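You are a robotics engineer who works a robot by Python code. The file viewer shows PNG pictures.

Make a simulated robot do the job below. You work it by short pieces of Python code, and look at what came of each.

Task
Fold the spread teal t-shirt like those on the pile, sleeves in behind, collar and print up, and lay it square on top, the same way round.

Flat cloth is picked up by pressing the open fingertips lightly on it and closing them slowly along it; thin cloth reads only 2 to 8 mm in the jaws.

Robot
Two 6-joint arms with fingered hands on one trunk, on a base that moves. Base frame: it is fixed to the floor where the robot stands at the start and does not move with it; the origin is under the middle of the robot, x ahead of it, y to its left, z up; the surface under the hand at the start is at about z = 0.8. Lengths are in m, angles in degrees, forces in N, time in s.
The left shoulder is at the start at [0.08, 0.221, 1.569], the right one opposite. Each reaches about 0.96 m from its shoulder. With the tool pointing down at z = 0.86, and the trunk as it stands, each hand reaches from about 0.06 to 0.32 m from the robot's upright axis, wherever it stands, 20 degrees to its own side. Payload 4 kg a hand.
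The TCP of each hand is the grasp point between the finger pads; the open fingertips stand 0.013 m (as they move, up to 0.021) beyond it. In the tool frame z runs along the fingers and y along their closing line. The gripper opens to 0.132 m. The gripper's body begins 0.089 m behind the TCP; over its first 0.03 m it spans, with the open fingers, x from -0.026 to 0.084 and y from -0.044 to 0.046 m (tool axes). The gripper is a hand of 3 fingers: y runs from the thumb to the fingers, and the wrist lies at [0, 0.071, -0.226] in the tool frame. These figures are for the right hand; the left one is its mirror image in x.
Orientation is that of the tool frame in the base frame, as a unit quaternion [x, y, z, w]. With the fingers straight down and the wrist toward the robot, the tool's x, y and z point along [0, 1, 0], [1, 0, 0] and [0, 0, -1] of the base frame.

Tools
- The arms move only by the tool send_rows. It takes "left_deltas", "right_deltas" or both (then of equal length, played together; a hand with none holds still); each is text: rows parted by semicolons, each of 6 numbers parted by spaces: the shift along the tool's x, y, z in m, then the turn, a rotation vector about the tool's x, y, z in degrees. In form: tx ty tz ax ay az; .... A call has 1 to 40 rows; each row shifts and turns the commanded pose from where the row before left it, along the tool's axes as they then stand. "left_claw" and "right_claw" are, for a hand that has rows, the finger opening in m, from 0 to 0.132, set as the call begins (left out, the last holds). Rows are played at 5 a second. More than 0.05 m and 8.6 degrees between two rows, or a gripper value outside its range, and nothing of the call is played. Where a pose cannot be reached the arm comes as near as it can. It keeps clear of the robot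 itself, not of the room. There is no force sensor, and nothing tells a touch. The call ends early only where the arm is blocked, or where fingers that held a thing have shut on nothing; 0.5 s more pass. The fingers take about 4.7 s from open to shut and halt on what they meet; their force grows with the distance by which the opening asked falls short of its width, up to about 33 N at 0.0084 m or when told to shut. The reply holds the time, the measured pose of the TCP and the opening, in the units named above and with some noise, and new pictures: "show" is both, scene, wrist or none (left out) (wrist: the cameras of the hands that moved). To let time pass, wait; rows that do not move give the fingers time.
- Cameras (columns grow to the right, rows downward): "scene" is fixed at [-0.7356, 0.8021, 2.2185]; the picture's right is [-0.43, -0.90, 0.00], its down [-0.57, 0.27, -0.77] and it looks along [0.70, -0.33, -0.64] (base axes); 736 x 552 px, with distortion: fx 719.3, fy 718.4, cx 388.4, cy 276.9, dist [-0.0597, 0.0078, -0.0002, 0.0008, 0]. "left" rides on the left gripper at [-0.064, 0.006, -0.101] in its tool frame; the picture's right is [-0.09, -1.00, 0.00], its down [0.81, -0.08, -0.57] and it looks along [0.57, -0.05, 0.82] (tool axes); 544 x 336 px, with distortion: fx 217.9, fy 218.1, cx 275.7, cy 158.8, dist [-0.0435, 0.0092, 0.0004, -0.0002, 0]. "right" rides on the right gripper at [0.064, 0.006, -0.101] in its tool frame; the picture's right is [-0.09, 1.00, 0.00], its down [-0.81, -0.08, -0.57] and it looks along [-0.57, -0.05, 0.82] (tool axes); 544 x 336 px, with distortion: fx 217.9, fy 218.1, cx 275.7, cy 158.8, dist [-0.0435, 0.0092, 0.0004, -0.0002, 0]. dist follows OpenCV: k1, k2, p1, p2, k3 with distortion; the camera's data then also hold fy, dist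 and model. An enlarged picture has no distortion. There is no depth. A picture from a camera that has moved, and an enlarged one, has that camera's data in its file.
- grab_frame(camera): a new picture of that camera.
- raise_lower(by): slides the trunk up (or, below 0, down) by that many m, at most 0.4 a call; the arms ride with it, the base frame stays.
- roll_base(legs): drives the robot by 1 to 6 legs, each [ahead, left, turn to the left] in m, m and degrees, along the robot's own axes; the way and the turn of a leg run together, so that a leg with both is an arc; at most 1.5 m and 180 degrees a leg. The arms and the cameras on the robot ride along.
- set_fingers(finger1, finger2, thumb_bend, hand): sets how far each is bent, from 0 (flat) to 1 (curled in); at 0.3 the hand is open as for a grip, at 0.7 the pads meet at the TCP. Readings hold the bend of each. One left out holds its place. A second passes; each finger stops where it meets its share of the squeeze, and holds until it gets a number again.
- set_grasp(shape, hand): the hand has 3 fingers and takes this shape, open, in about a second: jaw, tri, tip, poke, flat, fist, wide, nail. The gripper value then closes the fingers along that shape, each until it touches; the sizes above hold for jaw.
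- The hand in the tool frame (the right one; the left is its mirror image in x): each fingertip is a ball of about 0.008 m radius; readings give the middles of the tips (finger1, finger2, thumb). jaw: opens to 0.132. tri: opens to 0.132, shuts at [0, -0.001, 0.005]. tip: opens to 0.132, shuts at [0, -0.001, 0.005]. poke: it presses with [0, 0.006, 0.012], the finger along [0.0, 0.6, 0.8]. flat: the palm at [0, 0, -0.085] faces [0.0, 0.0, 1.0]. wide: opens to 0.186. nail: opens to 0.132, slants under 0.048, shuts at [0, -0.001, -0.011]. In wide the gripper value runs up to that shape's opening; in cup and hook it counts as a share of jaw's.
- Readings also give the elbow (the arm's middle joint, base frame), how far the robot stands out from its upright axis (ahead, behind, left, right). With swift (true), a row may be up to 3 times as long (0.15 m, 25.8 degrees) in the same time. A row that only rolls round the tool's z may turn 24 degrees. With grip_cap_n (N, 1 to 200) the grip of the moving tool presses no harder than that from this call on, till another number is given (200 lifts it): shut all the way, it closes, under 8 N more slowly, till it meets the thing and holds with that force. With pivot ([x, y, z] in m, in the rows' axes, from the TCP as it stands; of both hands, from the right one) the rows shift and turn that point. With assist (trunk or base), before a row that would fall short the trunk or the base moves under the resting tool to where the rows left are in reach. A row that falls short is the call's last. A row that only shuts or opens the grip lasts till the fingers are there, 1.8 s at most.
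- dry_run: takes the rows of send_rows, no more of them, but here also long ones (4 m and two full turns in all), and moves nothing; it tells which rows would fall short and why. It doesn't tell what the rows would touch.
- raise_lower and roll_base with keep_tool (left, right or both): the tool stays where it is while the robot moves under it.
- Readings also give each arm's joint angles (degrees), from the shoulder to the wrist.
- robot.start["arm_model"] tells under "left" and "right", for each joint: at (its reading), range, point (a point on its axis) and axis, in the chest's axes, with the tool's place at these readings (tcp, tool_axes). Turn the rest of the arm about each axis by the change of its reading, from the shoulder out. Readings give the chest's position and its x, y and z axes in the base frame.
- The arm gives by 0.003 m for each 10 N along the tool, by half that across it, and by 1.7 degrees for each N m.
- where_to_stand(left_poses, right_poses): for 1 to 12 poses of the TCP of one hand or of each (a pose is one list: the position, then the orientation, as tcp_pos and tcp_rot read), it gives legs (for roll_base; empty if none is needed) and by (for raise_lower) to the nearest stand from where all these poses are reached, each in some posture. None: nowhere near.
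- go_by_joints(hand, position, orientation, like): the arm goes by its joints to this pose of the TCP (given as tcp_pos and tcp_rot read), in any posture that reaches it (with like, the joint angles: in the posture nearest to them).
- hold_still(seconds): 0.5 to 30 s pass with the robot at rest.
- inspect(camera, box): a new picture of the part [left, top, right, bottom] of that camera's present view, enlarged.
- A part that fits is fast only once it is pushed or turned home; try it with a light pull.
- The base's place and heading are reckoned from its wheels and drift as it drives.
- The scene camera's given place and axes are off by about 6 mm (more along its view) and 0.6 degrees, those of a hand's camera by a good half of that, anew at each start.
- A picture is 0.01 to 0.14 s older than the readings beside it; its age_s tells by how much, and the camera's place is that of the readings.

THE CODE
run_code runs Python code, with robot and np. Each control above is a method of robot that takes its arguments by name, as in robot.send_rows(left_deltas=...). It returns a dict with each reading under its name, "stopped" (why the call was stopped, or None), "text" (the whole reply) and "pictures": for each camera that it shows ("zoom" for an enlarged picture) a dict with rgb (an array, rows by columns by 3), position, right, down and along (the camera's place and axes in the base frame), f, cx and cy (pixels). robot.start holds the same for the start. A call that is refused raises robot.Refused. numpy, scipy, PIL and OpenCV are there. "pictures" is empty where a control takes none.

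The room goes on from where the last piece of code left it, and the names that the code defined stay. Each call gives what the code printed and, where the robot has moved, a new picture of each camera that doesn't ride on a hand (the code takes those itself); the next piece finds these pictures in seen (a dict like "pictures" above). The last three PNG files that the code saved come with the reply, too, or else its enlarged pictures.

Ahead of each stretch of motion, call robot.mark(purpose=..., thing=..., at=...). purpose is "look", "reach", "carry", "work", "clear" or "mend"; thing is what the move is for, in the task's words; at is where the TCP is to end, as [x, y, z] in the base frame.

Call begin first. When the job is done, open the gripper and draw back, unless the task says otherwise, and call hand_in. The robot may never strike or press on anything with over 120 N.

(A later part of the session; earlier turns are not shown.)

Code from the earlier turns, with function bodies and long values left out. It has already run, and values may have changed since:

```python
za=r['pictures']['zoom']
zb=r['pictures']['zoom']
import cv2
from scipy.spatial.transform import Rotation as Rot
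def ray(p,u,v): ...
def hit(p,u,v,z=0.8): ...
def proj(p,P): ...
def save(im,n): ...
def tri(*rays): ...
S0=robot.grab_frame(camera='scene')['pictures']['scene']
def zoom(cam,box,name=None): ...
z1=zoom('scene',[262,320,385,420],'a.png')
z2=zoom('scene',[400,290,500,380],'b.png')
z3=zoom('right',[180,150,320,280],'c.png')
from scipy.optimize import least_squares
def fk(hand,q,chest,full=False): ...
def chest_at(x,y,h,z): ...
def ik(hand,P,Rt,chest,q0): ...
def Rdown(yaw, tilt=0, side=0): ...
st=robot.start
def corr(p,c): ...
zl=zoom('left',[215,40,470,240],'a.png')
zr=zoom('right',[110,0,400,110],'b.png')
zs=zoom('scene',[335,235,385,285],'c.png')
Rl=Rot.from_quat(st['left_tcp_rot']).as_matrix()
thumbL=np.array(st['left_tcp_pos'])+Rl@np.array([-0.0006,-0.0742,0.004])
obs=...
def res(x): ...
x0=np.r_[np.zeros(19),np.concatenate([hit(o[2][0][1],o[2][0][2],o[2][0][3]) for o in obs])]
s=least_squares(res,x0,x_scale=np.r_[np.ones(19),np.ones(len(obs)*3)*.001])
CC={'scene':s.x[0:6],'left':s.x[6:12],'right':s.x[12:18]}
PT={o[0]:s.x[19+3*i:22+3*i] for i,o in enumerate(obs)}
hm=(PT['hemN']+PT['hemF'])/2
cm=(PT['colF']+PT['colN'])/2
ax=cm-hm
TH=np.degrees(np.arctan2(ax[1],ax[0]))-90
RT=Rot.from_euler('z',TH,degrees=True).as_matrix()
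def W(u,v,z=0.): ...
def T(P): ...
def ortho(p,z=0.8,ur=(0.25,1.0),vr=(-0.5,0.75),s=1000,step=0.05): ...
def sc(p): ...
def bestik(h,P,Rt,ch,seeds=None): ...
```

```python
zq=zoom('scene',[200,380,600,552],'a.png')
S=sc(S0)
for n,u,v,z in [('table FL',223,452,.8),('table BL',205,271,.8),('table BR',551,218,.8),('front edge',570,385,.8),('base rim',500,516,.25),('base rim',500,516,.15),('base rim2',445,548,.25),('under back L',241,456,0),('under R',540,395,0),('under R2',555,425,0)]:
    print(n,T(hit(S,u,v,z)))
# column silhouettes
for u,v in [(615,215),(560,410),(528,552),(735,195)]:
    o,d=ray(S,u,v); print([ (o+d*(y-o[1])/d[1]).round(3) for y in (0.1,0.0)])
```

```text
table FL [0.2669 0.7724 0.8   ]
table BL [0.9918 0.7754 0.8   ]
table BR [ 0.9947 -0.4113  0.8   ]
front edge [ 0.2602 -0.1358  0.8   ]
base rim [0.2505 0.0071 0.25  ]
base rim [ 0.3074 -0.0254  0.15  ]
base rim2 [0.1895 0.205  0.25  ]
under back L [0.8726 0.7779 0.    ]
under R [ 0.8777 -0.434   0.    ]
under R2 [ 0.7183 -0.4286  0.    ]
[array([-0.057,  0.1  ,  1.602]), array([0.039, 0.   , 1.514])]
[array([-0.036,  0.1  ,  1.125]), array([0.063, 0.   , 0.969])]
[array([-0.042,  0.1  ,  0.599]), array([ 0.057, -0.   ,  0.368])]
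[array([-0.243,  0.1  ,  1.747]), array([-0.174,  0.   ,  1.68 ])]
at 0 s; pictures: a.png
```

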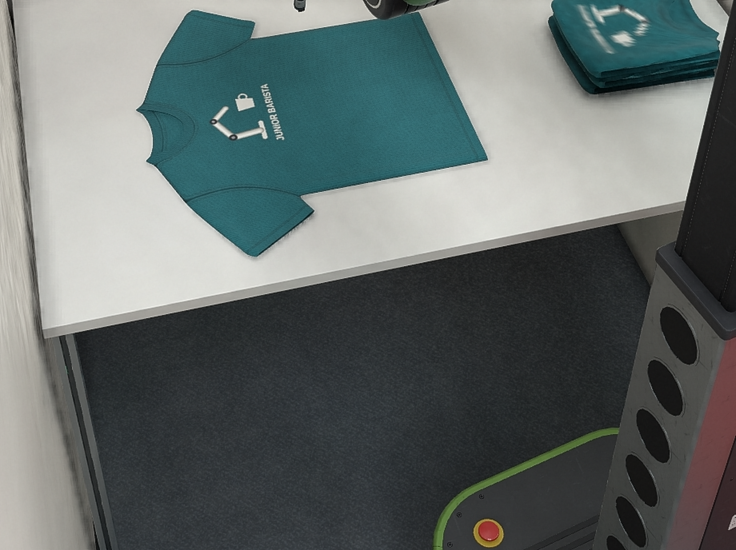

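```python
def RT_(yaw,tilt=0,side=0,fwd=0,lat=0):
    # table-frame hand orientation -> base frame. fwd>0: fingers point to +u ; lat>0: fingers point to +v
    return RT@Rot.from_euler('x',lat,degrees=True).as_matrix()@Rot.from_euler('y',-fwd,degrees=True).as_matrix()@Rdown(yaw,tilt,side)
def chT(u,v,hd,z):
    p=W(u+0.008,v); return chest_at(p[0],p[1],TH+hd,z)
def chk(h,poses,ch,q0):
    q=q0
    for P,Rm in poses:
        q,e=ik(h,P,Rm,ch,q)
        print(h,T(P).round(3),np.round(q).astype(int),'ERR %.0f'%e if e>1 else '', 'elbow z %.2f'%fk(h,q,ch,True)[2][3][2])
ch1=chT(0.08,0.34,0,1.38)
for h,v,yaw,s7 in (('left',0.557,166,1),('right',0.13,-166,-1)):
    ps=[(W(u,v,z),RT_(yaw,fwd=f)) for u,z,f in [(0.696,0.9,0),(0.696,0.82,0),(0.78,1.0,0),(0.86,1.19,0),(0.66,1.02,15),(0.55,0.92,25),(0.475,0.825,30),(0.43,0.86,30),(0.43,0.95,10)]]
    chk(h,ps,ch1,[0,30,0,70,0,-60,160*s7])
chk('left',[(W(0.81,0.47,0.82),RT_(160)),(W(0.65,0.47,0.97),RT_(160,fwd=10)),(W(0.49,0.47,0.83),RT_(160,fwd=30))],ch1,[0,30,0,70,0,-60,160])
chk('right',[(W(0.71,0.13,0.82),RT_(-165)),(W(0.59,0.13,0.83),RT_(-165,fwd=30))],ch1,[0,30,0,70,0,-60,-160])
```

```text
left [0.696 0.557 0.9  ] [  2  15   0  97  10 -74 165]  elbow z 1.03
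left [0.696 0.557 0.82 ] [  2  13   0  87  11 -61 162]  elbow z 1.02
left [0.78  0.557 1.   ] [  1  33   0  87  10 -81 167]  elbow z 1.09
left [0.86  0.557 1.19 ] [  1  60   0  70  10 -91 168]  elbow z 1.22
left [0.66  0.557 1.02 ] [  2   9   0 124  11 -79 166]  elbow z 1.02
left [0.55  0.557 0.92 ] [  4 -22   0 131  17 -47 156]  elbow z 1.02
left [0.475 0.557 0.825] [  6 -37   0 121  44 -21 125]  elbow z 1.06
left [0.43  0.557 0.86 ] [  9 -46   0 130  47 -23 121]  elbow z 1.09
left [0.43  0.557 0.95 ] [  5 -31   0 147  14 -69 161] ERR 5 elbow z 1.04
right [0.696 0.13  0.9  ] [  -8   13    0   98   -7  -71 -172] ERR 90 elbow z 1.02
right [0.696 0.13  0.82 ] [  -8   11    0   87   -9  -57 -172] ERR 83 elbow z 1.02
right [0.78 0.13 1.  ] [  -5   32    0   88   -3  -79 -172] ERR 98 elbow z 1.08
right [0.86 0.13 1.19] [  -2   58    0   73    3  -91 -172] ERR 100 elbow z 1.22
right [0.66 0.13 1.02] [ -10    6    0  124   -9  -74 -172] ERR 91 elbow z 1.01
right [0.55 0.13 0.92] [ -13  -25    0  131  -16  -41 -172] ERR 52 elbow z 1.02
right [0.475 0.13  0.825] [ -10  -38    0  121  -16  -14 -172] ERR 24 elbow z 1.06
right [0.43 0.13 0.86] [ -11  -46    0  130  -16  -15 -172] ERR 19 elbow z 1.09
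right [0.43 0.13 0.95] [ -18  -34    0  147  -13  -63 -172] ERR 49 elbow z 1.05
left [0.81 0.47 0.82] [ -6  34   0  54  11 -50 162]  elbow z 1.09
left [0.65 0.47 0.97] [-10   7   0 118   6 -76 170]  elbow z 1.01
left [0.49 0.47 0.83] [-17 -33   0 120  -1 -19 172] ERR 15 elbow z 1.04
right [0.71 0.13 0.82] [  -8   14    0   84  -10  -56 -172] ERR 88 elbow z 1.03
right [0.59 0.13 0.83] [  -9  -21    0  111  -17  -20 -172] ERR 43 elbow z 1.02
at 0 s; pictures: none, as the robot has not moved
```

```python
ps=[(W(u,0.13,z),RT_(-166,fwd=f)) for u,z,f in [(0.696,0.9,0),(0.696,0.82,0),(0.86,1.19,0),(0.55,0.92,25),(0.475,0.825,30),(0.43,0.86,30)]]
chk('right',ps,ch1,[0,30,0,70,0,-60,160])
last=robot.start
def pose(h,r=None):
    r=r or last
    return np.array(r[h+'_tcp_pos']),Rot.from_quat(r[h+'_tcp_rot']).as_matrix()
def chest(r=None):
    r=r or last
    return np.array(r['chest position']),np.array(r['chest axes']).T
def rows(p0,poses):
    P,Rm=p0; out=[]
    for P2,R2 in poses:
        t=Rm.T@(P2-P); a=np.degrees(Rot.from_matrix(Rm.T@R2).as_rotvec())
        out.append(np.r_[t,a]); P,Rm=P2,R2
    return np.array(out)
def txt(a): return '; '.join(' '.join('%.5f'%x for x in r) for r in a)
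def jpath(h,q0,q1,ch,n):
    s=np.linspace(0,1,n+1)[1:]; s=0.6*s+0.4*(s*s*(3-2*s))
    return [fk(h,np.array(q0)+(np.array(q1)-q0)*k,ch) for k in s]
# approach in the present base frame (same relative pose as after the drive)
ch0=chest()
rel={}
for h,v,yaw in (('left',0.557,166),('right',0.13,-166)):
    q1,e=ik(h,W(0.696,v,0.89),RT_(yaw),ch1,[0,15,0,97,10,-74,165])
    pp=jpath(h,last[h+'_joint angles'],q1,ch0,26)
    a=rows(fk(h,last[h+'_joint angles'],ch0),pp); rel[h]=a
    print(h,np.linalg.norm(a[:,:3],axis=1).max(),np.linalg.norm(a[:,3:],axis=1).max()); print(np.array([p for p,_ in pp])[::3])
d=robot.dry_run(left_deltas=txt(rel['left']),right_deltas=txt(rel['right'])); print(d['text'])
```

```text
right [0.696 0.13  0.9  ] [  1  15   0  97  10 -74 166]  elbow z 1.03
right [0.696 0.13  0.82 ] [  1  13   0  87  11 -61 163]  elbow z 1.02
right [0.86 0.13 1.19] [  0  60   0  70   9 -91 169]  elbow z 1.22
right [0.55 0.13 0.92] [  1 -22   0 131  14 -46 159]  elbow z 1.02
right [0.475 0.13  0.825] [  2 -37   0 121  37 -19 133]  elbow z 1.06
right [0.43 0.13 0.86] [  3 -46   0 130  38 -20 131]  elbow z 1.09
left 0.009828968262976292 7.959626152133102
[[0.7265 0.2267 1.0416]
 [0.7301 0.2483 1.0474]
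 [0.7247 0.272  1.0551]
 [0.7078 0.2913 1.0618]
 [0.6822 0.2995 1.065 ]
 [0.6549 0.2933 1.0648]
 [0.6327 0.2745 1.0643]
 [0.619  0.2491 1.067 ]
 [0.6129 0.2246 1.0735]]
right 0.015285586904694141 8.14812515639577
[[ 0.6335 -0.0095  1.0471]
 [ 0.6553 -0.044   1.0394]
 [ 0.671  -0.0865  1.0358]
 [ 0.6742 -0.1304  1.0364]
 [ 0.6647 -0.1678  1.0393]
 [ 0.6479 -0.1932  1.0433]
 [ 0.6314 -0.2061  1.0494]
 [ 0.6197 -0.2101  1.0592]
 [ 0.6133 -0.2098  1.072 ]]
every row is in reach
left fingertips at the last pose, as now bent (base frame): [[0.546, 0.247, 1.071], [0.54, 0.224, 1.071], [0.688, 0.2, 1.071]]
right fingertips at the last pose, as now bent (base frame): [[0.543, -0.24, 1.071], [0.538, -0.216, 1.071], [0.685, -0.192, 1.071]]
at 0 s; pictures: scene
```

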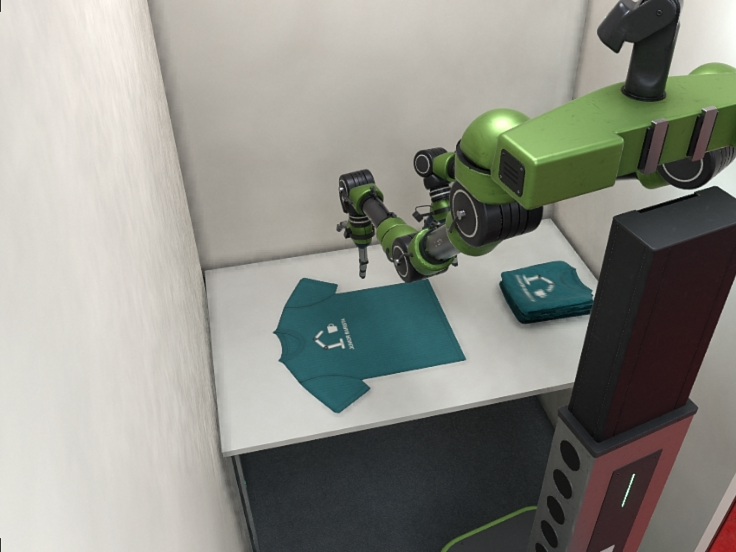

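```python
def leg_to(u,v,hd):
    x,y,h=last['robot x, y, heading']; tgt=W(u,v)[:2]
    dth=(TH+hd)-h; th=np.radians(dth)
    d=Rot.from_euler('z',-h,degrees=True).as_matrix()[:2,:2]@(tgt-[x,y])
    V=np.eye(2) if abs(th)<1e-4 else np.array([[np.sin(th),-(1-np.cos(th))],[1-np.cos(th),np.sin(th)]])/th
    a=np.linalg.solve(V,d); return [float(a[0]),float(a[1]),float(dth)]
def tp(h,r=None):
    P,Rm=pose(h,r); return T(P),RT.T@Rm
def rep(r):
    global last; last=r
    x,y,hd=r['robot x, y, heading']
    print('t',r['time'],'stopped',r['stopped'],'base',T([x,y,0])[:2],round(hd-TH,1),'chest z',r['chest position'][2])
    for h in ('left','right'):
        if h+'_tcp_pos' not in r: continue
        P,Rm=tp(h,r)
        print(' ',h,P,'yaw %.1f'%np.degrees(np.arctan2(Rm[1,1],Rm[0,1])),'z',Rm[:,2].round(3),'open',r[h+'_opening'],'q',r[h+'_joint angles'],'\n     tips',r[h+'_fingertips'],r[h+'_bend'])
robot.mark(purpose='reach',thing='spread teal t-shirt',at=W(0.696,0.557,0.82).tolist())
lg=leg_to(0.08,0.34,0); print(lg)
r=robot.roll_base(legs=[lg]); rep(r); print(r['text'])
```

```text
[0.11468891992719726, 0.33288145912659606, -11.189329366231714]
t 3.0 stopped None base [0.0768 0.3489] 0.3 chest z 1.5685
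  left [0.8089 0.5698 1.037 ] yaw 0.2 z [ 0.478 -0.001 -0.878] open 0.1319 q [0.1, 36.7, 0.0, 56.5, 0.0, -104.5, 0.0] 
     tips [[-0.0122, 0.0742, 0.005], [0.0123, 0.0733, 0.0051], [-0.0006, -0.0742, 0.004]] [0.3, 0.3, 0.3]
  right [0.7114 0.3479 1.0471] yaw 0.2 z [-0.003 -0.003 -1.   ] open 0.1319 q [-19.7, 55.1, 0.0, 22.7, 13.8, -115.4, 21.4] 
     tips [[0.0128, 0.0733, 0.0055], [-0.0121, 0.0744, 0.0052], [-0.0005, -0.075, 0.0043]] [0.3, 0.3, 0.3]
time: 3.0
left_tcp_pos: [0.9027, 0.4052, 1.037]
left_tcp_rot: [0.747, 0.618, 0.156, 0.191]
left_opening: 0.1319
left_shape: jaw
left_bend: [0.3, 0.3, 0.3]
left_fingertips: [[-0.0122, 0.0742, 0.005], [0.0123, 0.0733, 0.0051], [-0.0006, -0.0742, 0.004]]
left_joint angles: [0.1, 36.7, 0.0, 56.5, 0.0, -104.5, 0.0]
left_elbow: [0.515, 0.477, 1.291]
right_tcp_pos: [0.7647, 0.2059, 1.0471]
right_tcp_rot: [0.77, 0.637, -0.002, 0.0]
right_opening: 0.1319
right_shape: jaw
right_bend: [0.3, 0.3, 0.3]
right_fingertips: [[0.0128, 0.0733, 0.0055], [-0.0121, 0.0744, 0.0052], [-0.0005, -0.075, 0.0043]]
right_joint angles: [-19.7, 55.1, 0.0, 22.7, 13.8, -115.4, 21.4]
right_elbow: [0.507, 0.142, 1.3849]
trunk travel left (down, up): [-0.821, 0.019]
robot x, y, heading: [0.1419, 0.3279, -10.7]
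stands out: [0.81, 0.29, 0.3, 0.31]
chest position: [0.1515, 0.3238, 1.5685]
chest axes: [[0.9823, -0.1871, -0.0042], [0.1871, 0.9823, -0.0016], [0.0044, 0.0008, 1.0]]
at 3 s; pictures: scene
```

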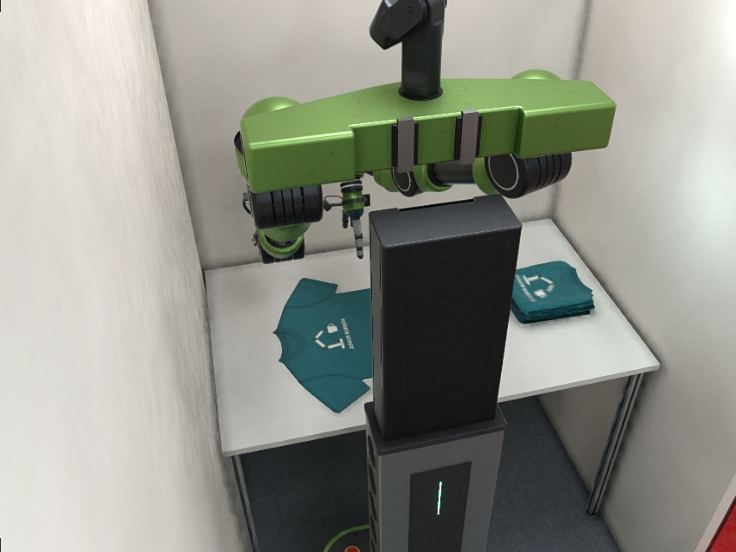

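```python
zpile=zoom('scene',[490,245,610,335])
def send(pl=None,pr=None,start=None,dry=False,**kw):
    global cmd
    args=dict(kw)
    for h,ps in (('left',pl),('right',pr)):
        if ps is None: continue
        p0=(start or {}).get(h) or cmd.get(h) or pose(h)
        a=rows(p0,ps); args[h+'_deltas']=txt(a)
        mt,ma=np.linalg.norm(a[:,:3],axis=1).max(),np.linalg.norm(a[:,3:],axis=1).max()
        if dry: print(h,'rows',len(a),'max',round(mt,4),round(ma,2))
    if dry:
        d=robot.dry_run(**{k:v for k,v in args.items() if k.endswith('deltas')}); print(d['text']); return d
    r=robot.send_rows(**args)
    for h,ps in (('left',pl),('right',pr)):
        if ps is not None: cmd[h]=ps[-1] if r['stopped'] is None else None
    rep(r)
    if r['stopped'] or 'short' in r['text']: print(r['text'][:600])
    return r
cmd={}
ch0=chest(); PP={}
for h,v,yaw in (('left',0.557,166),('right',0.13,-166)):
    tgt=(W(0.696,v,1.075),RT_(yaw))
    q1,e=ik(h,*tgt,ch0,[0,15,0,97,10,-74,165])
    pp=jpath(h,last[h+'_joint angles'],q1,ch0,26)
    off=pose(h)[0]-fk(h,last[h+'_joint angles'],ch0)[0]
    pp=[(p+off*(1-(i+1)/26),Rm) for i,(p,Rm) in enumerate(pp)]; pp[-1]=tgt; PP[h]=pp
d=send(PP['left'],PP['right'],dry=True)
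if 'every row' in d['text']:
    r=send(PP['left'],PP['right'],left_claw=0.046,right_claw=0.046)
def grab(h): return corr(robot.grab_frame(camera=h)['pictures'][h],CC[h])
L1,R1=grab('left'),grab('right')
save(cv2.resize(np.vstack([L1['rgb'],R1['rgb']]),None,fx=1.8,fy=1.8,interpolation=cv2.INTER_CUBIC),'a.png')
save(np.hstack([ortho(L1,0.804,(0.28,0.92),(0.0,0.7),1000),ortho(R1,0.804,(0.28,0.92),(0.0,0.7),1000)]),'b.png')
```

```text
left rows 26 max 0.0101 7.95
right rows 26 max 0.0156 8.15
every row is in reach
left fingertips at the last pose, as now bent (base frame): [[0.725, 0.455, 1.072], [0.715, 0.433, 1.072], [0.855, 0.381, 1.073]]
right fingertips at the last pose, as now bent (base frame): [[0.631, -0.023, 1.071], [0.63, 0.001, 1.071], [0.779, -0.003, 1.073]]
t 9.5 stopped None base [0.0768 0.3488] 0.3 chest z 1.5686
  left [0.6935 0.555  1.0763] yaw 166.0 z [ 0.001  0.001 -1.   ] open 0.0462 q [0.6, 14.2, 0.0, 97.1, 9.9, -72.2, 165.4] 
     tips [[-0.0123, 0.0306, 0.005], [0.0122, 0.0311, 0.0054], [-0.0004, -0.0317, 0.0041]] [0.56, 0.56, 0.56]
  right [0.6923 0.127  1.0761] yaw -165.8 z [ 0.002 -0.001 -1.   ] open 0.0454 q [1.9, 13.9, 0.0, 97.6, 10.6, -72.5, 164.5] 
     tips [[0.012, 0.0298, 0.0051], [-0.0117, 0.03, 0.0053], [0.0002, -0.0321, 0.0039]] [0.56, 0.56, 0.56]
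at 10 s; pictures: scene, a.png, b.png
```

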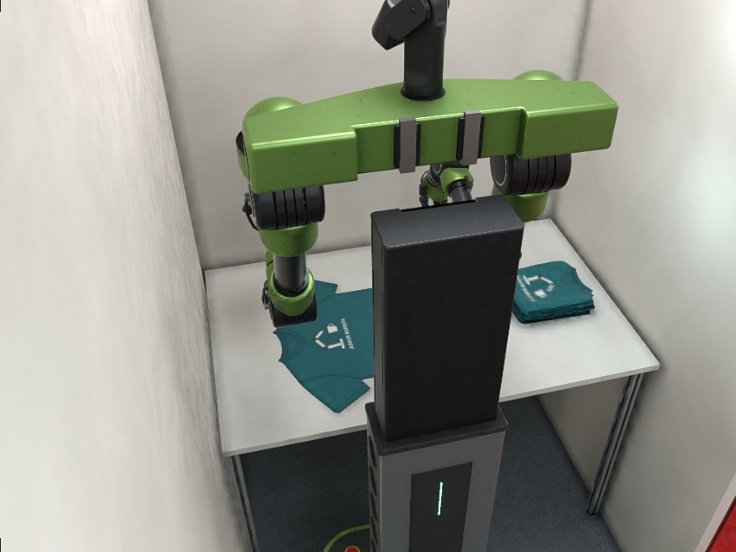

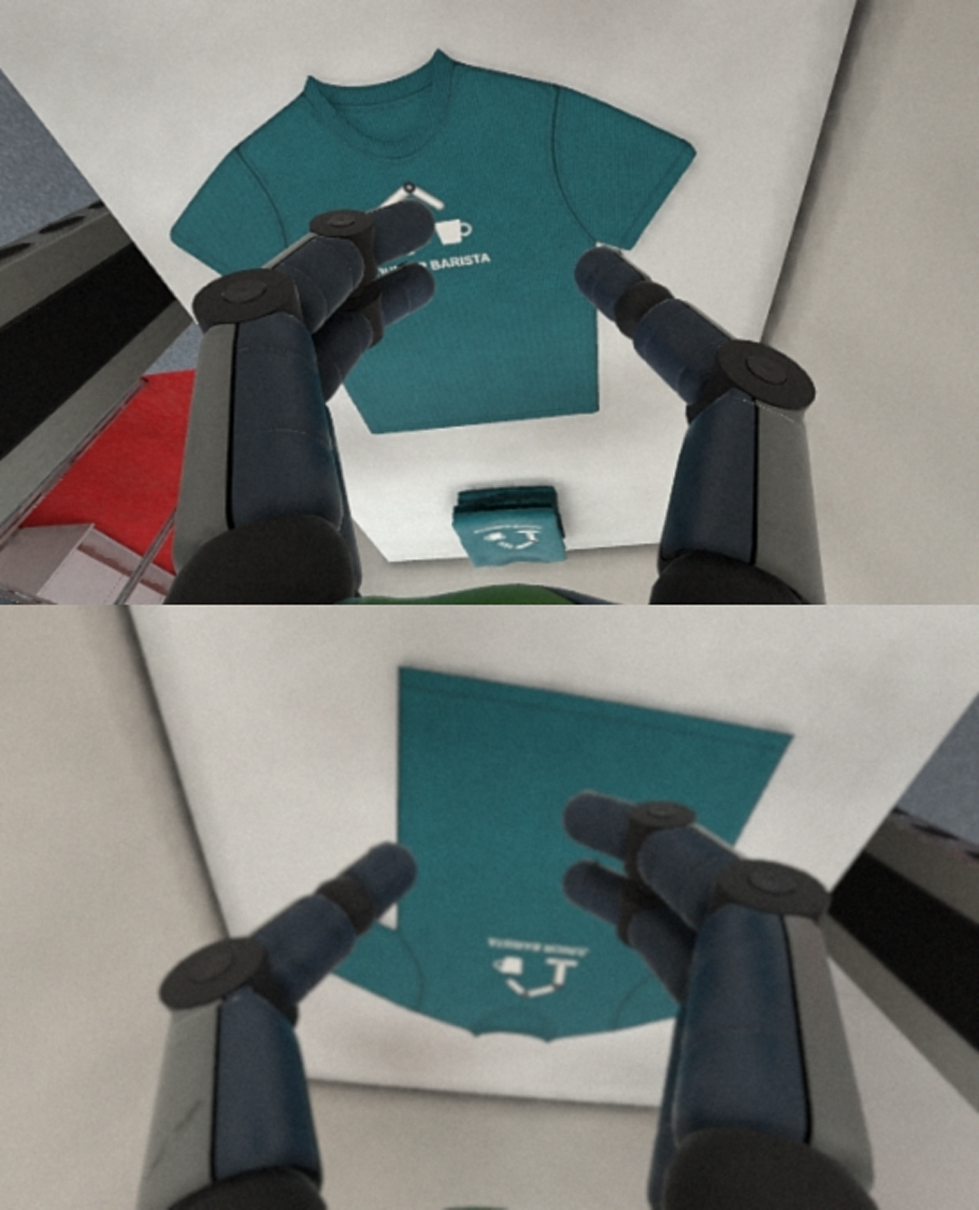

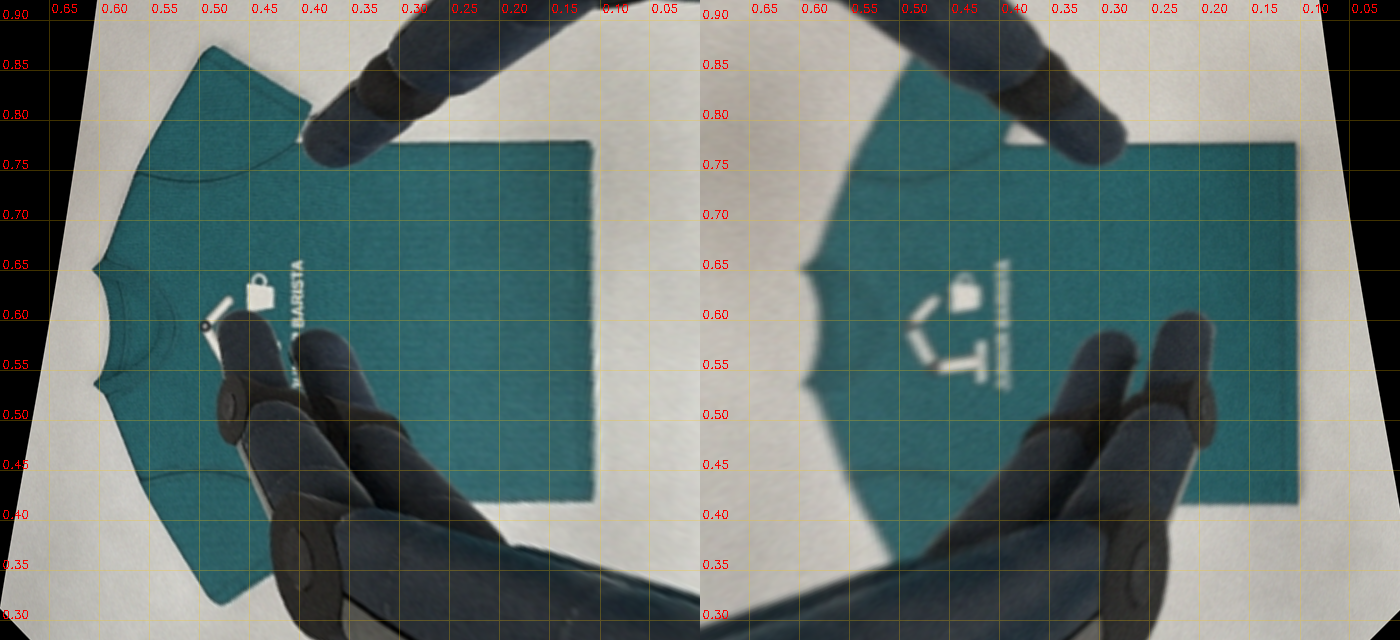

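```python
r=robot.raise_lower(by=-0.19); rep(r); cmd={}
L2,R2=grab('left'),grab('right')
save(cv2.resize(np.vstack([L2['rgb'],R2['rgb']]),None,fx=1.8,fy=1.8,interpolation=cv2.INTER_CUBIC),'a.png')
save(np.hstack([ortho(L2,0.804,(0.45,0.9),(0.3,0.65),2000),ortho(L1,0.804,(0.45,0.9),(0.3,0.65),2000)]),'b.png')
save(np.hstack([ortho(R2,0.804,(0.4,0.85),(0.05,0.4),2000),ortho(R1,0.804,(0.4,0.85),(0.05,0.4),2000)]),'c.png')
```

```text
t 12.3 stopped None base [0.0768 0.3488] 0.3 chest z 1.378
  left [0.6941 0.5553 0.8875] yaw 166.0 z [ 0.001  0.001 -1.   ] open 0.0462 q [0.7, 14.4, 0.0, 97.1, 9.9, -72.5, 165.4] 
     tips [[-0.0123, 0.0306, 0.005], [0.0122, 0.0311, 0.0054], [-0.0004, -0.0317, 0.0041]] [0.56, 0.56, 0.56]
  right [0.6925 0.1273 0.8873] yaw -165.8 z [ 0.002 -0.001 -1.   ] open 0.0454 q [1.8, 14.0, 0.0, 97.7, 10.5, -72.8, 164.6] 
     tips [[0.012, 0.0298, 0.0051], [-0.0117, 0.03, 0.0053], [0.0002, -0.0321, 0.0039]] [0.56, 0.56, 0.56]
at 12 s; pictures: scene, a.png, b.png, c.png
```

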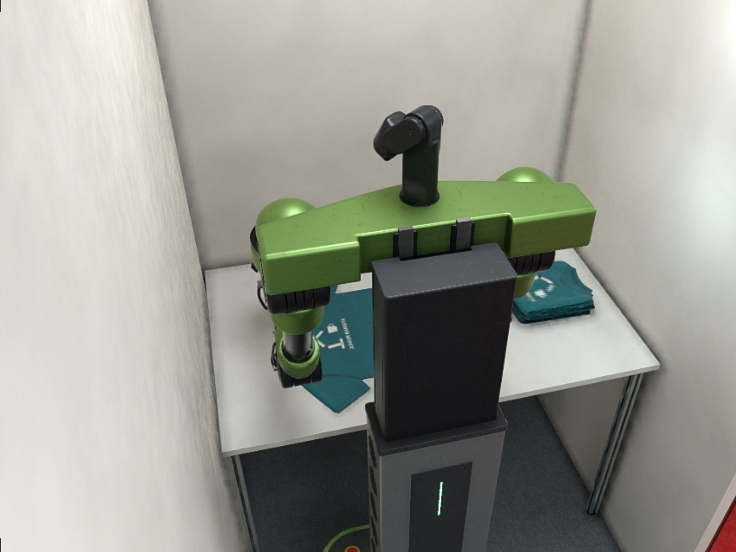

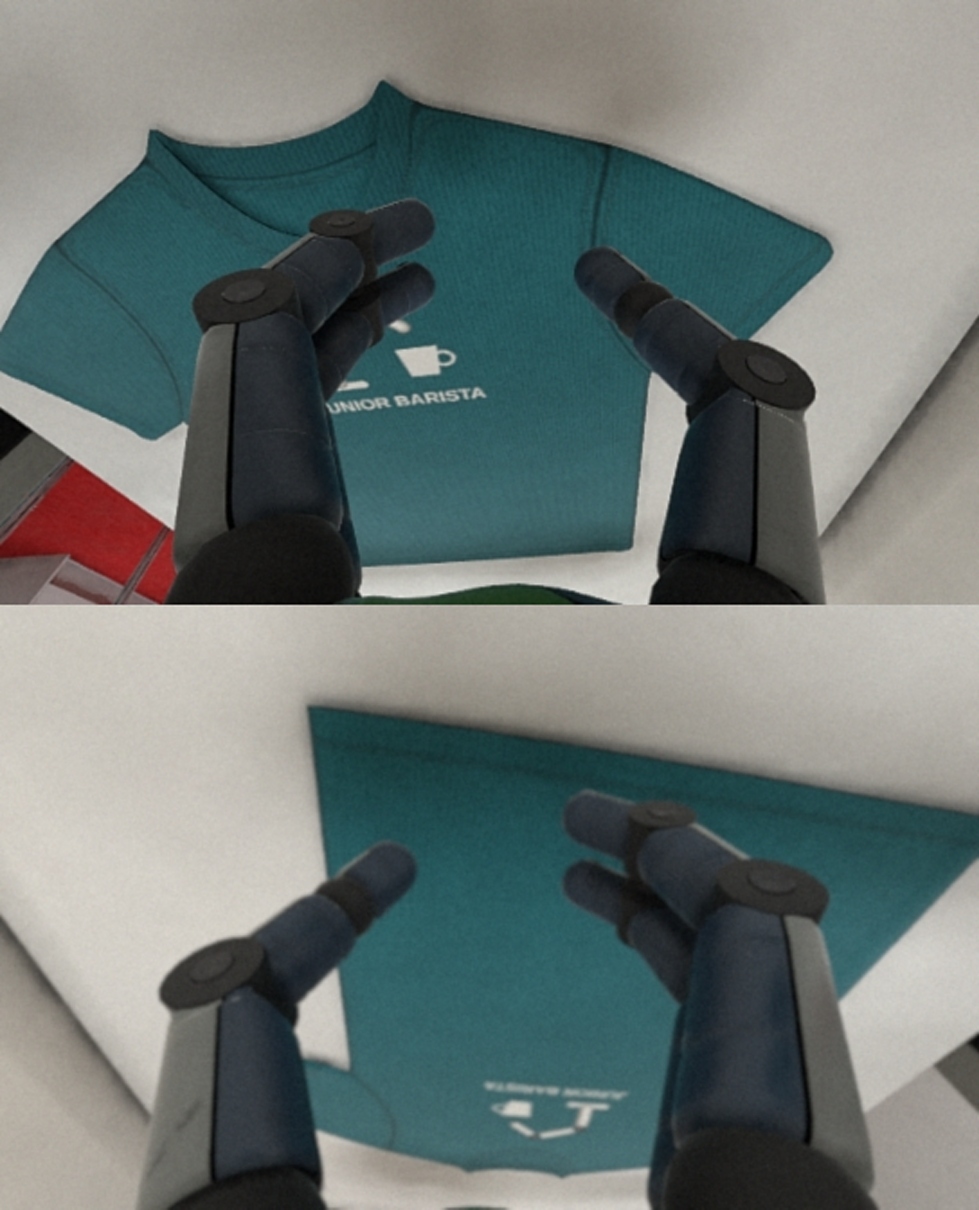

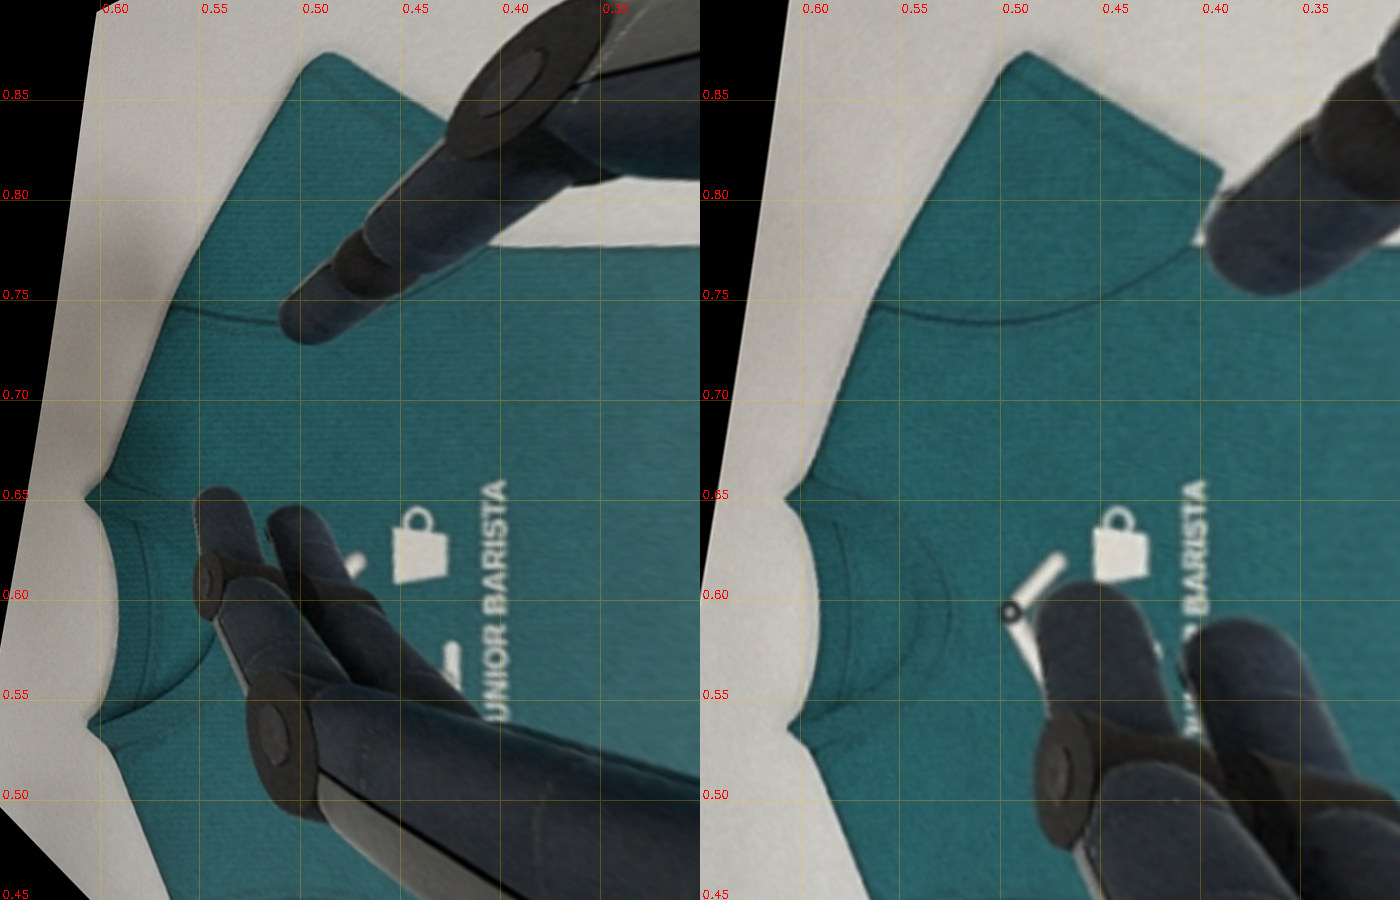

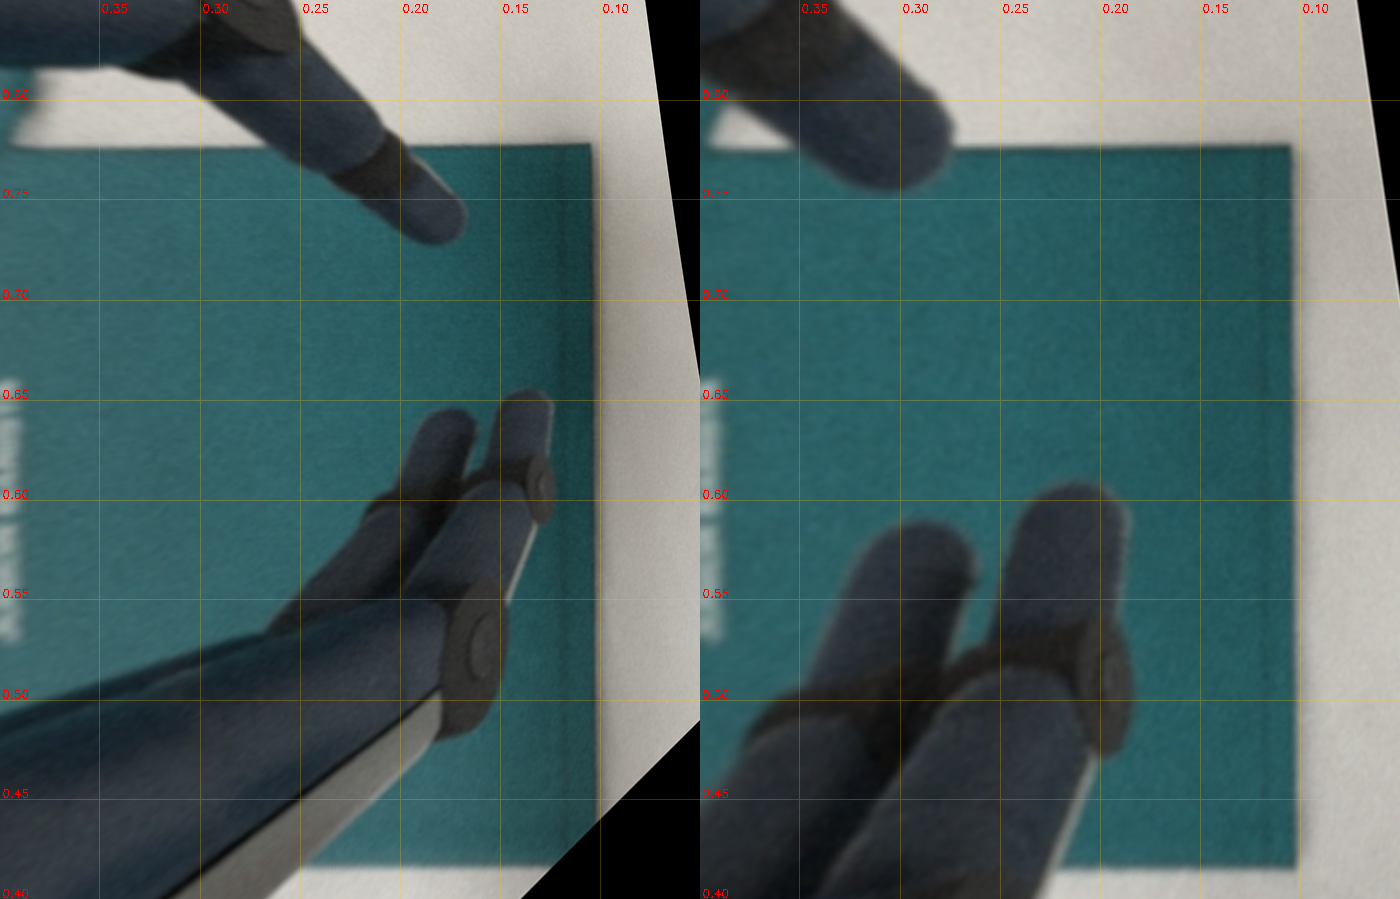

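```python
def ease(n): 
    s=np.linspace(0,1,n+1)[1:]; return s*s*(3-2*s)
def lin(p0,p1,ss):
    dv=Rot.from_matrix(p1[1]@p0[1].T).as_rotvec()
    return [(p0[0]+(p1[0]-p0[0])*s,Rot.from_rotvec(dv*s).as_matrix()@p0[1]) for s in ss]
def cur(h): return cmd.get(h) or pose(h)
gL=(W(0.6945,0.559,0.8145),RT_(166)); gR=(W(0.698,0.13,0.8145),RT_(-166))
ss=[.15,.38,.6,.77,.88,.95,.985,1]
r=send(lin(cur('left'),gL,ss),lin(cur('right'),gR,ss))
def both(name='a.png',f=1.8):
    a,b=grab('left'),grab('right')
    save(cv2.resize(np.vstack([a['rgb'],b['rgb']]),None,fx=f,fy=f,interpolation=cv2.INTER_CUBIC),name); return a,b
L3,R3=both()
```

```text
t 14.3 stopped None base [0.0767 0.3488] 0.3 chest z 1.3783
  left [0.6936 0.5586 0.8157] yaw 166.0 z [ 0.001  0.001 -1.   ] open 0.0465 q [1.1, 12.8, 0.0, 87.1, 11.1, -61.2, 162.7] 
     tips [[-0.0123, 0.0306, 0.005], [0.0122, 0.0311, 0.0054], [-0.0004, -0.0317, 0.0041]] [0.56, 0.56, 0.56]
  right [0.6971 0.1299 0.816 ] yaw -166.3 z [-0.001 -0.002 -1.   ] open 0.0459 q [1.4, 13.2, 0.0, 86.6, 10.8, -61.2, 163.1] 
     tips [[0.012, 0.0298, 0.0051], [-0.0117, 0.03, 0.0053], [0.0002, -0.0321, 0.0039]] [0.56, 0.56, 0.56]
at 14 s; pictures: scene, a.png
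```

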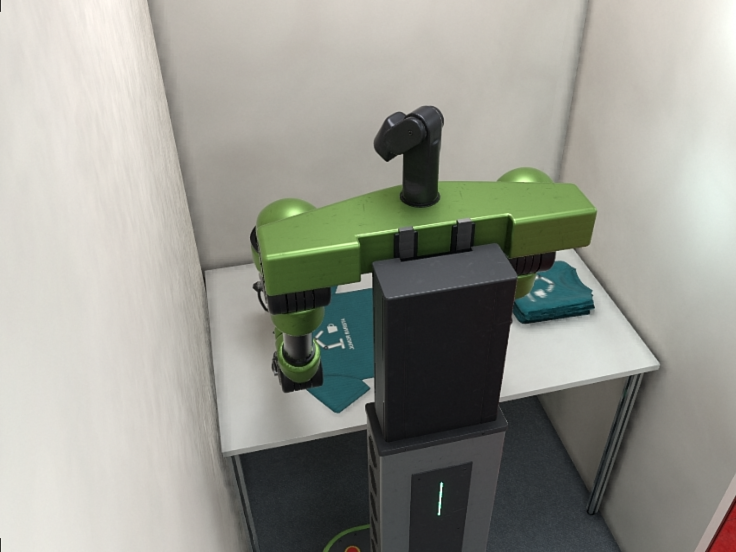

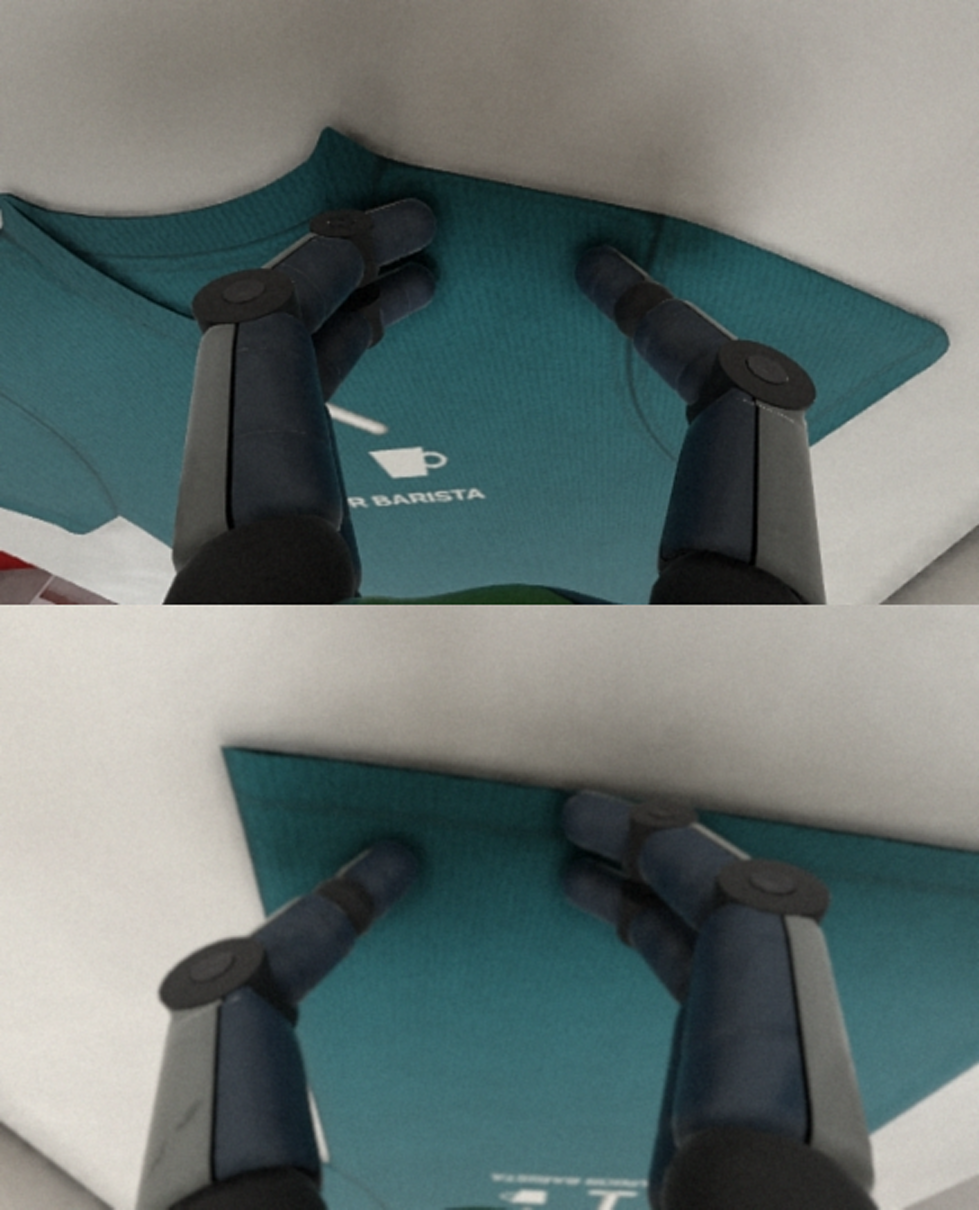

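```python
gL=(W(0.6945,0.559,0.812),RT_(166)); gR=(W(0.698,0.13,0.812),RT_(-166))
r=send([gL],[gR])
a=zoom('right',[180,60,420,210]); b=zoom('left',[170,60,410,210])
save(np.vstack([b['rgb'],a['rgb']]),'a.png')
```

```text
t 15.1 stopped None base [0.0767 0.3488] 0.3 chest z 1.3783
  left [0.6941 0.5584 0.8158] yaw 166.0 z [ 0.004  0.001 -1.   ] open 0.0451 q [1.1, 12.9, 0.0, 86.8, 11.2, -60.9, 162.7] 
     tips [[-0.0123, 0.0306, 0.005], [0.0122, 0.0311, 0.0054], [-0.0004, -0.0317, 0.0041]] [0.56, 0.56, 0.57]
  right [0.6975 0.1299 0.8155] yaw -166.3 z [-0.    -0.004 -1.   ] open 0.0465 q [1.4, 13.4, 0.0, 86.1, 10.7, -61.0, 163.1] 
     tips [[0.0118, 0.0305, 0.0052], [-0.0122, 0.0305, 0.0054], [0.0002, -0.0321, 0.0039]] [0.56, 0.56, 0.56]
at 15 s; pictures: scene, a.png
```

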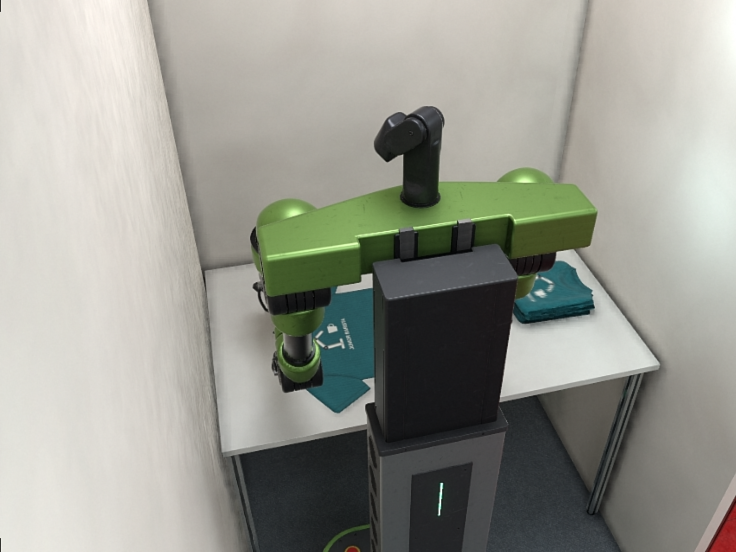

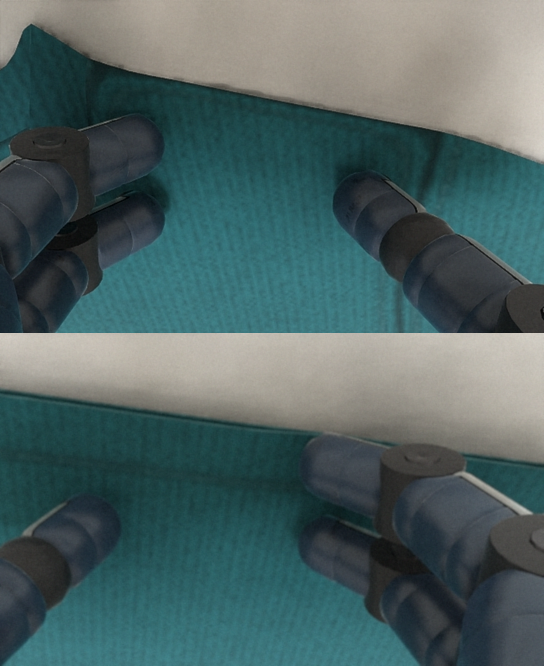

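```python
gL=(W(0.6945,0.559,0.8135),RT_(166,tilt=1.2)); gR=(W(0.698,0.13,0.8135),RT_(-166,tilt=1.2))
r=send([gL]*10,[gR]*10,left_claw=0.0,right_claw=0.0)
L4,R4=both('b.png')
a=zoom('right',[180,40,420,190]); b=zoom('left',[170,40,410,190])
save(np.vstack([b['rgb'],a['rgb']]),'a.png')
```

```text
t 17.8 stopped None base [0.0767 0.3488] 0.3 chest z 1.3781
  left [0.6941 0.5587 0.8158] yaw 166.0 z [-0.02   0.006 -1.   ] open 0.0 q [0.9, 13.7, 0.0, 86.1, 10.6, -62.2, 163.1] 
     tips [[-0.0114, 0.0042, 0.0057], [0.0121, 0.0031, 0.0053], [-0.0004, -0.0098, 0.0044]] [0.71, 0.72, 0.68]
  right [0.6977 0.1306 0.8165] yaw -166.3 z [-0.019  0.    -1.   ] open 0.0 q [1.4, 14.0, 0.0, 85.8, 10.8, -62.2, 163.4] 
     tips [[0.0122, 0.009, 0.0058], [-0.0118, 0.0108, 0.0064], [0.0001, -0.0091, 0.0048]] [0.69, 0.68, 0.7]
at 19 s; pictures: scene, b.png, a.png
```

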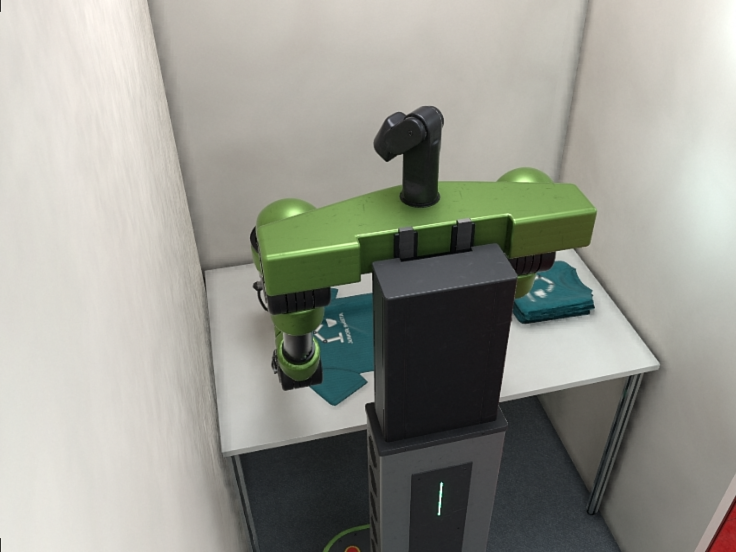

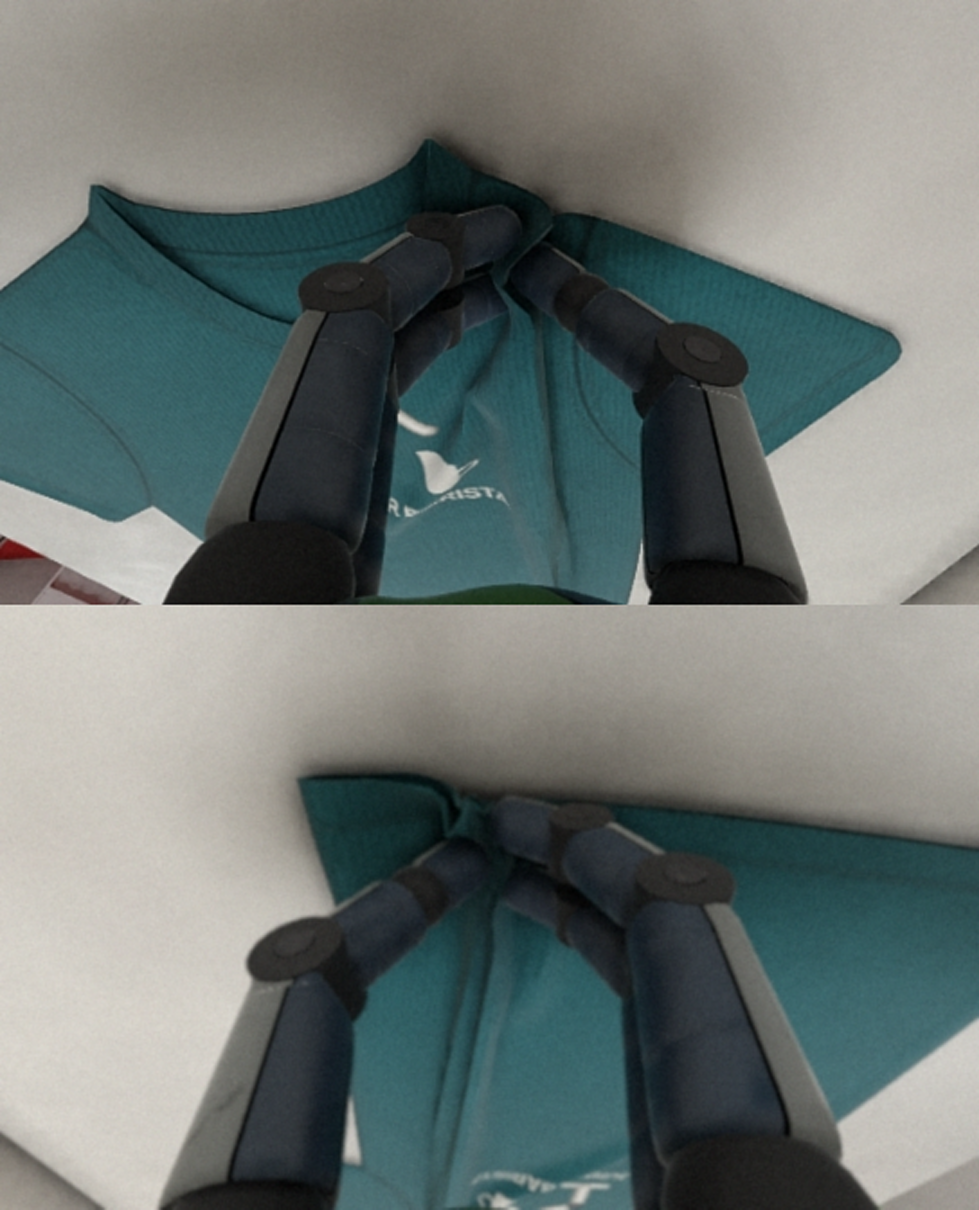

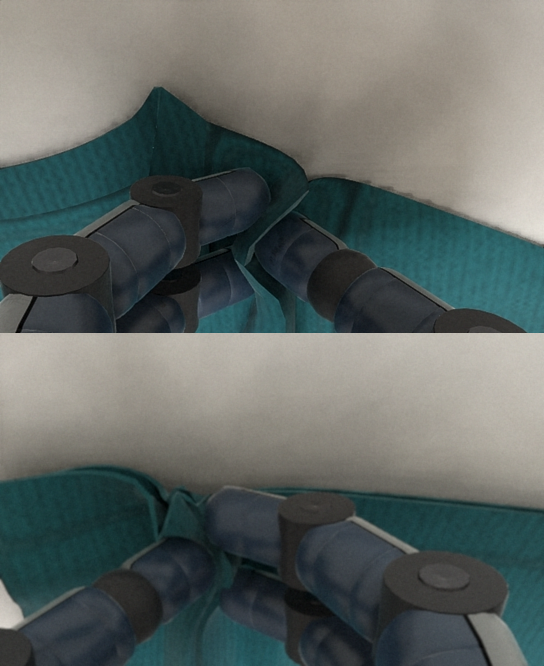

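```python
robot.mark(purpose='work',thing='spread teal t-shirt: turn it over with the first side folded behind',at=W(0.475,0.559,0.825).tolist())
def P2(u,z,f=0,dv=0): return (W(u-0.0035,0.559+dv,z),RT_(166,fwd=f)),(W(u,0.13-dv,z),RT_(-166,fwd=f))
pts=[P2(u,z) for u,z in [(0.698,0.818),(0.699,0.828),(0.701,0.842),(0.704,0.858),(0.708,0.874),(0.712,0.888),(0.716,0.9)]]
r=send([p[0] for p in pts],[p[1] for p in pts])
L5,R5=both('b.png')
a=zoom('right',[150,20,450,210]); b=zoom('left',[140,20,440,210])
save(np.vstack([b['rgb'],a['rgb']]),'a.png')
```

```text
t 20.5 stopped None base [0.0767 0.3488] 0.3 chest z 1.3781
  left [0.7117 0.5587 0.8991] yaw 166.0 z [-0.006  0.003 -1.   ] open 0.0 q [1.0, 17.7, 0.0, 94.5, 9.9, -73.5, 165.3] 
     tips [[-0.0114, 0.0042, 0.0057], [0.0122, 0.0029, 0.0037], [-0.0004, -0.0099, 0.0023]] [0.72, 0.72, 0.68]
  right [0.7162 0.1298 0.8995] yaw -166.3 z [-0.004 -0.002 -1.   ] open 0.0 q [1.4, 18.1, 0.0, 94.0, 9.8, -73.3, 165.5] 
     tips [[0.012, 0.0073, 0.0049], [-0.0122, 0.008, 0.0054], [-0.0002, -0.0063, 0.0039]] [0.7, 0.7, 0.7]
at 21 s; pictures: scene, b.png, a.png
```

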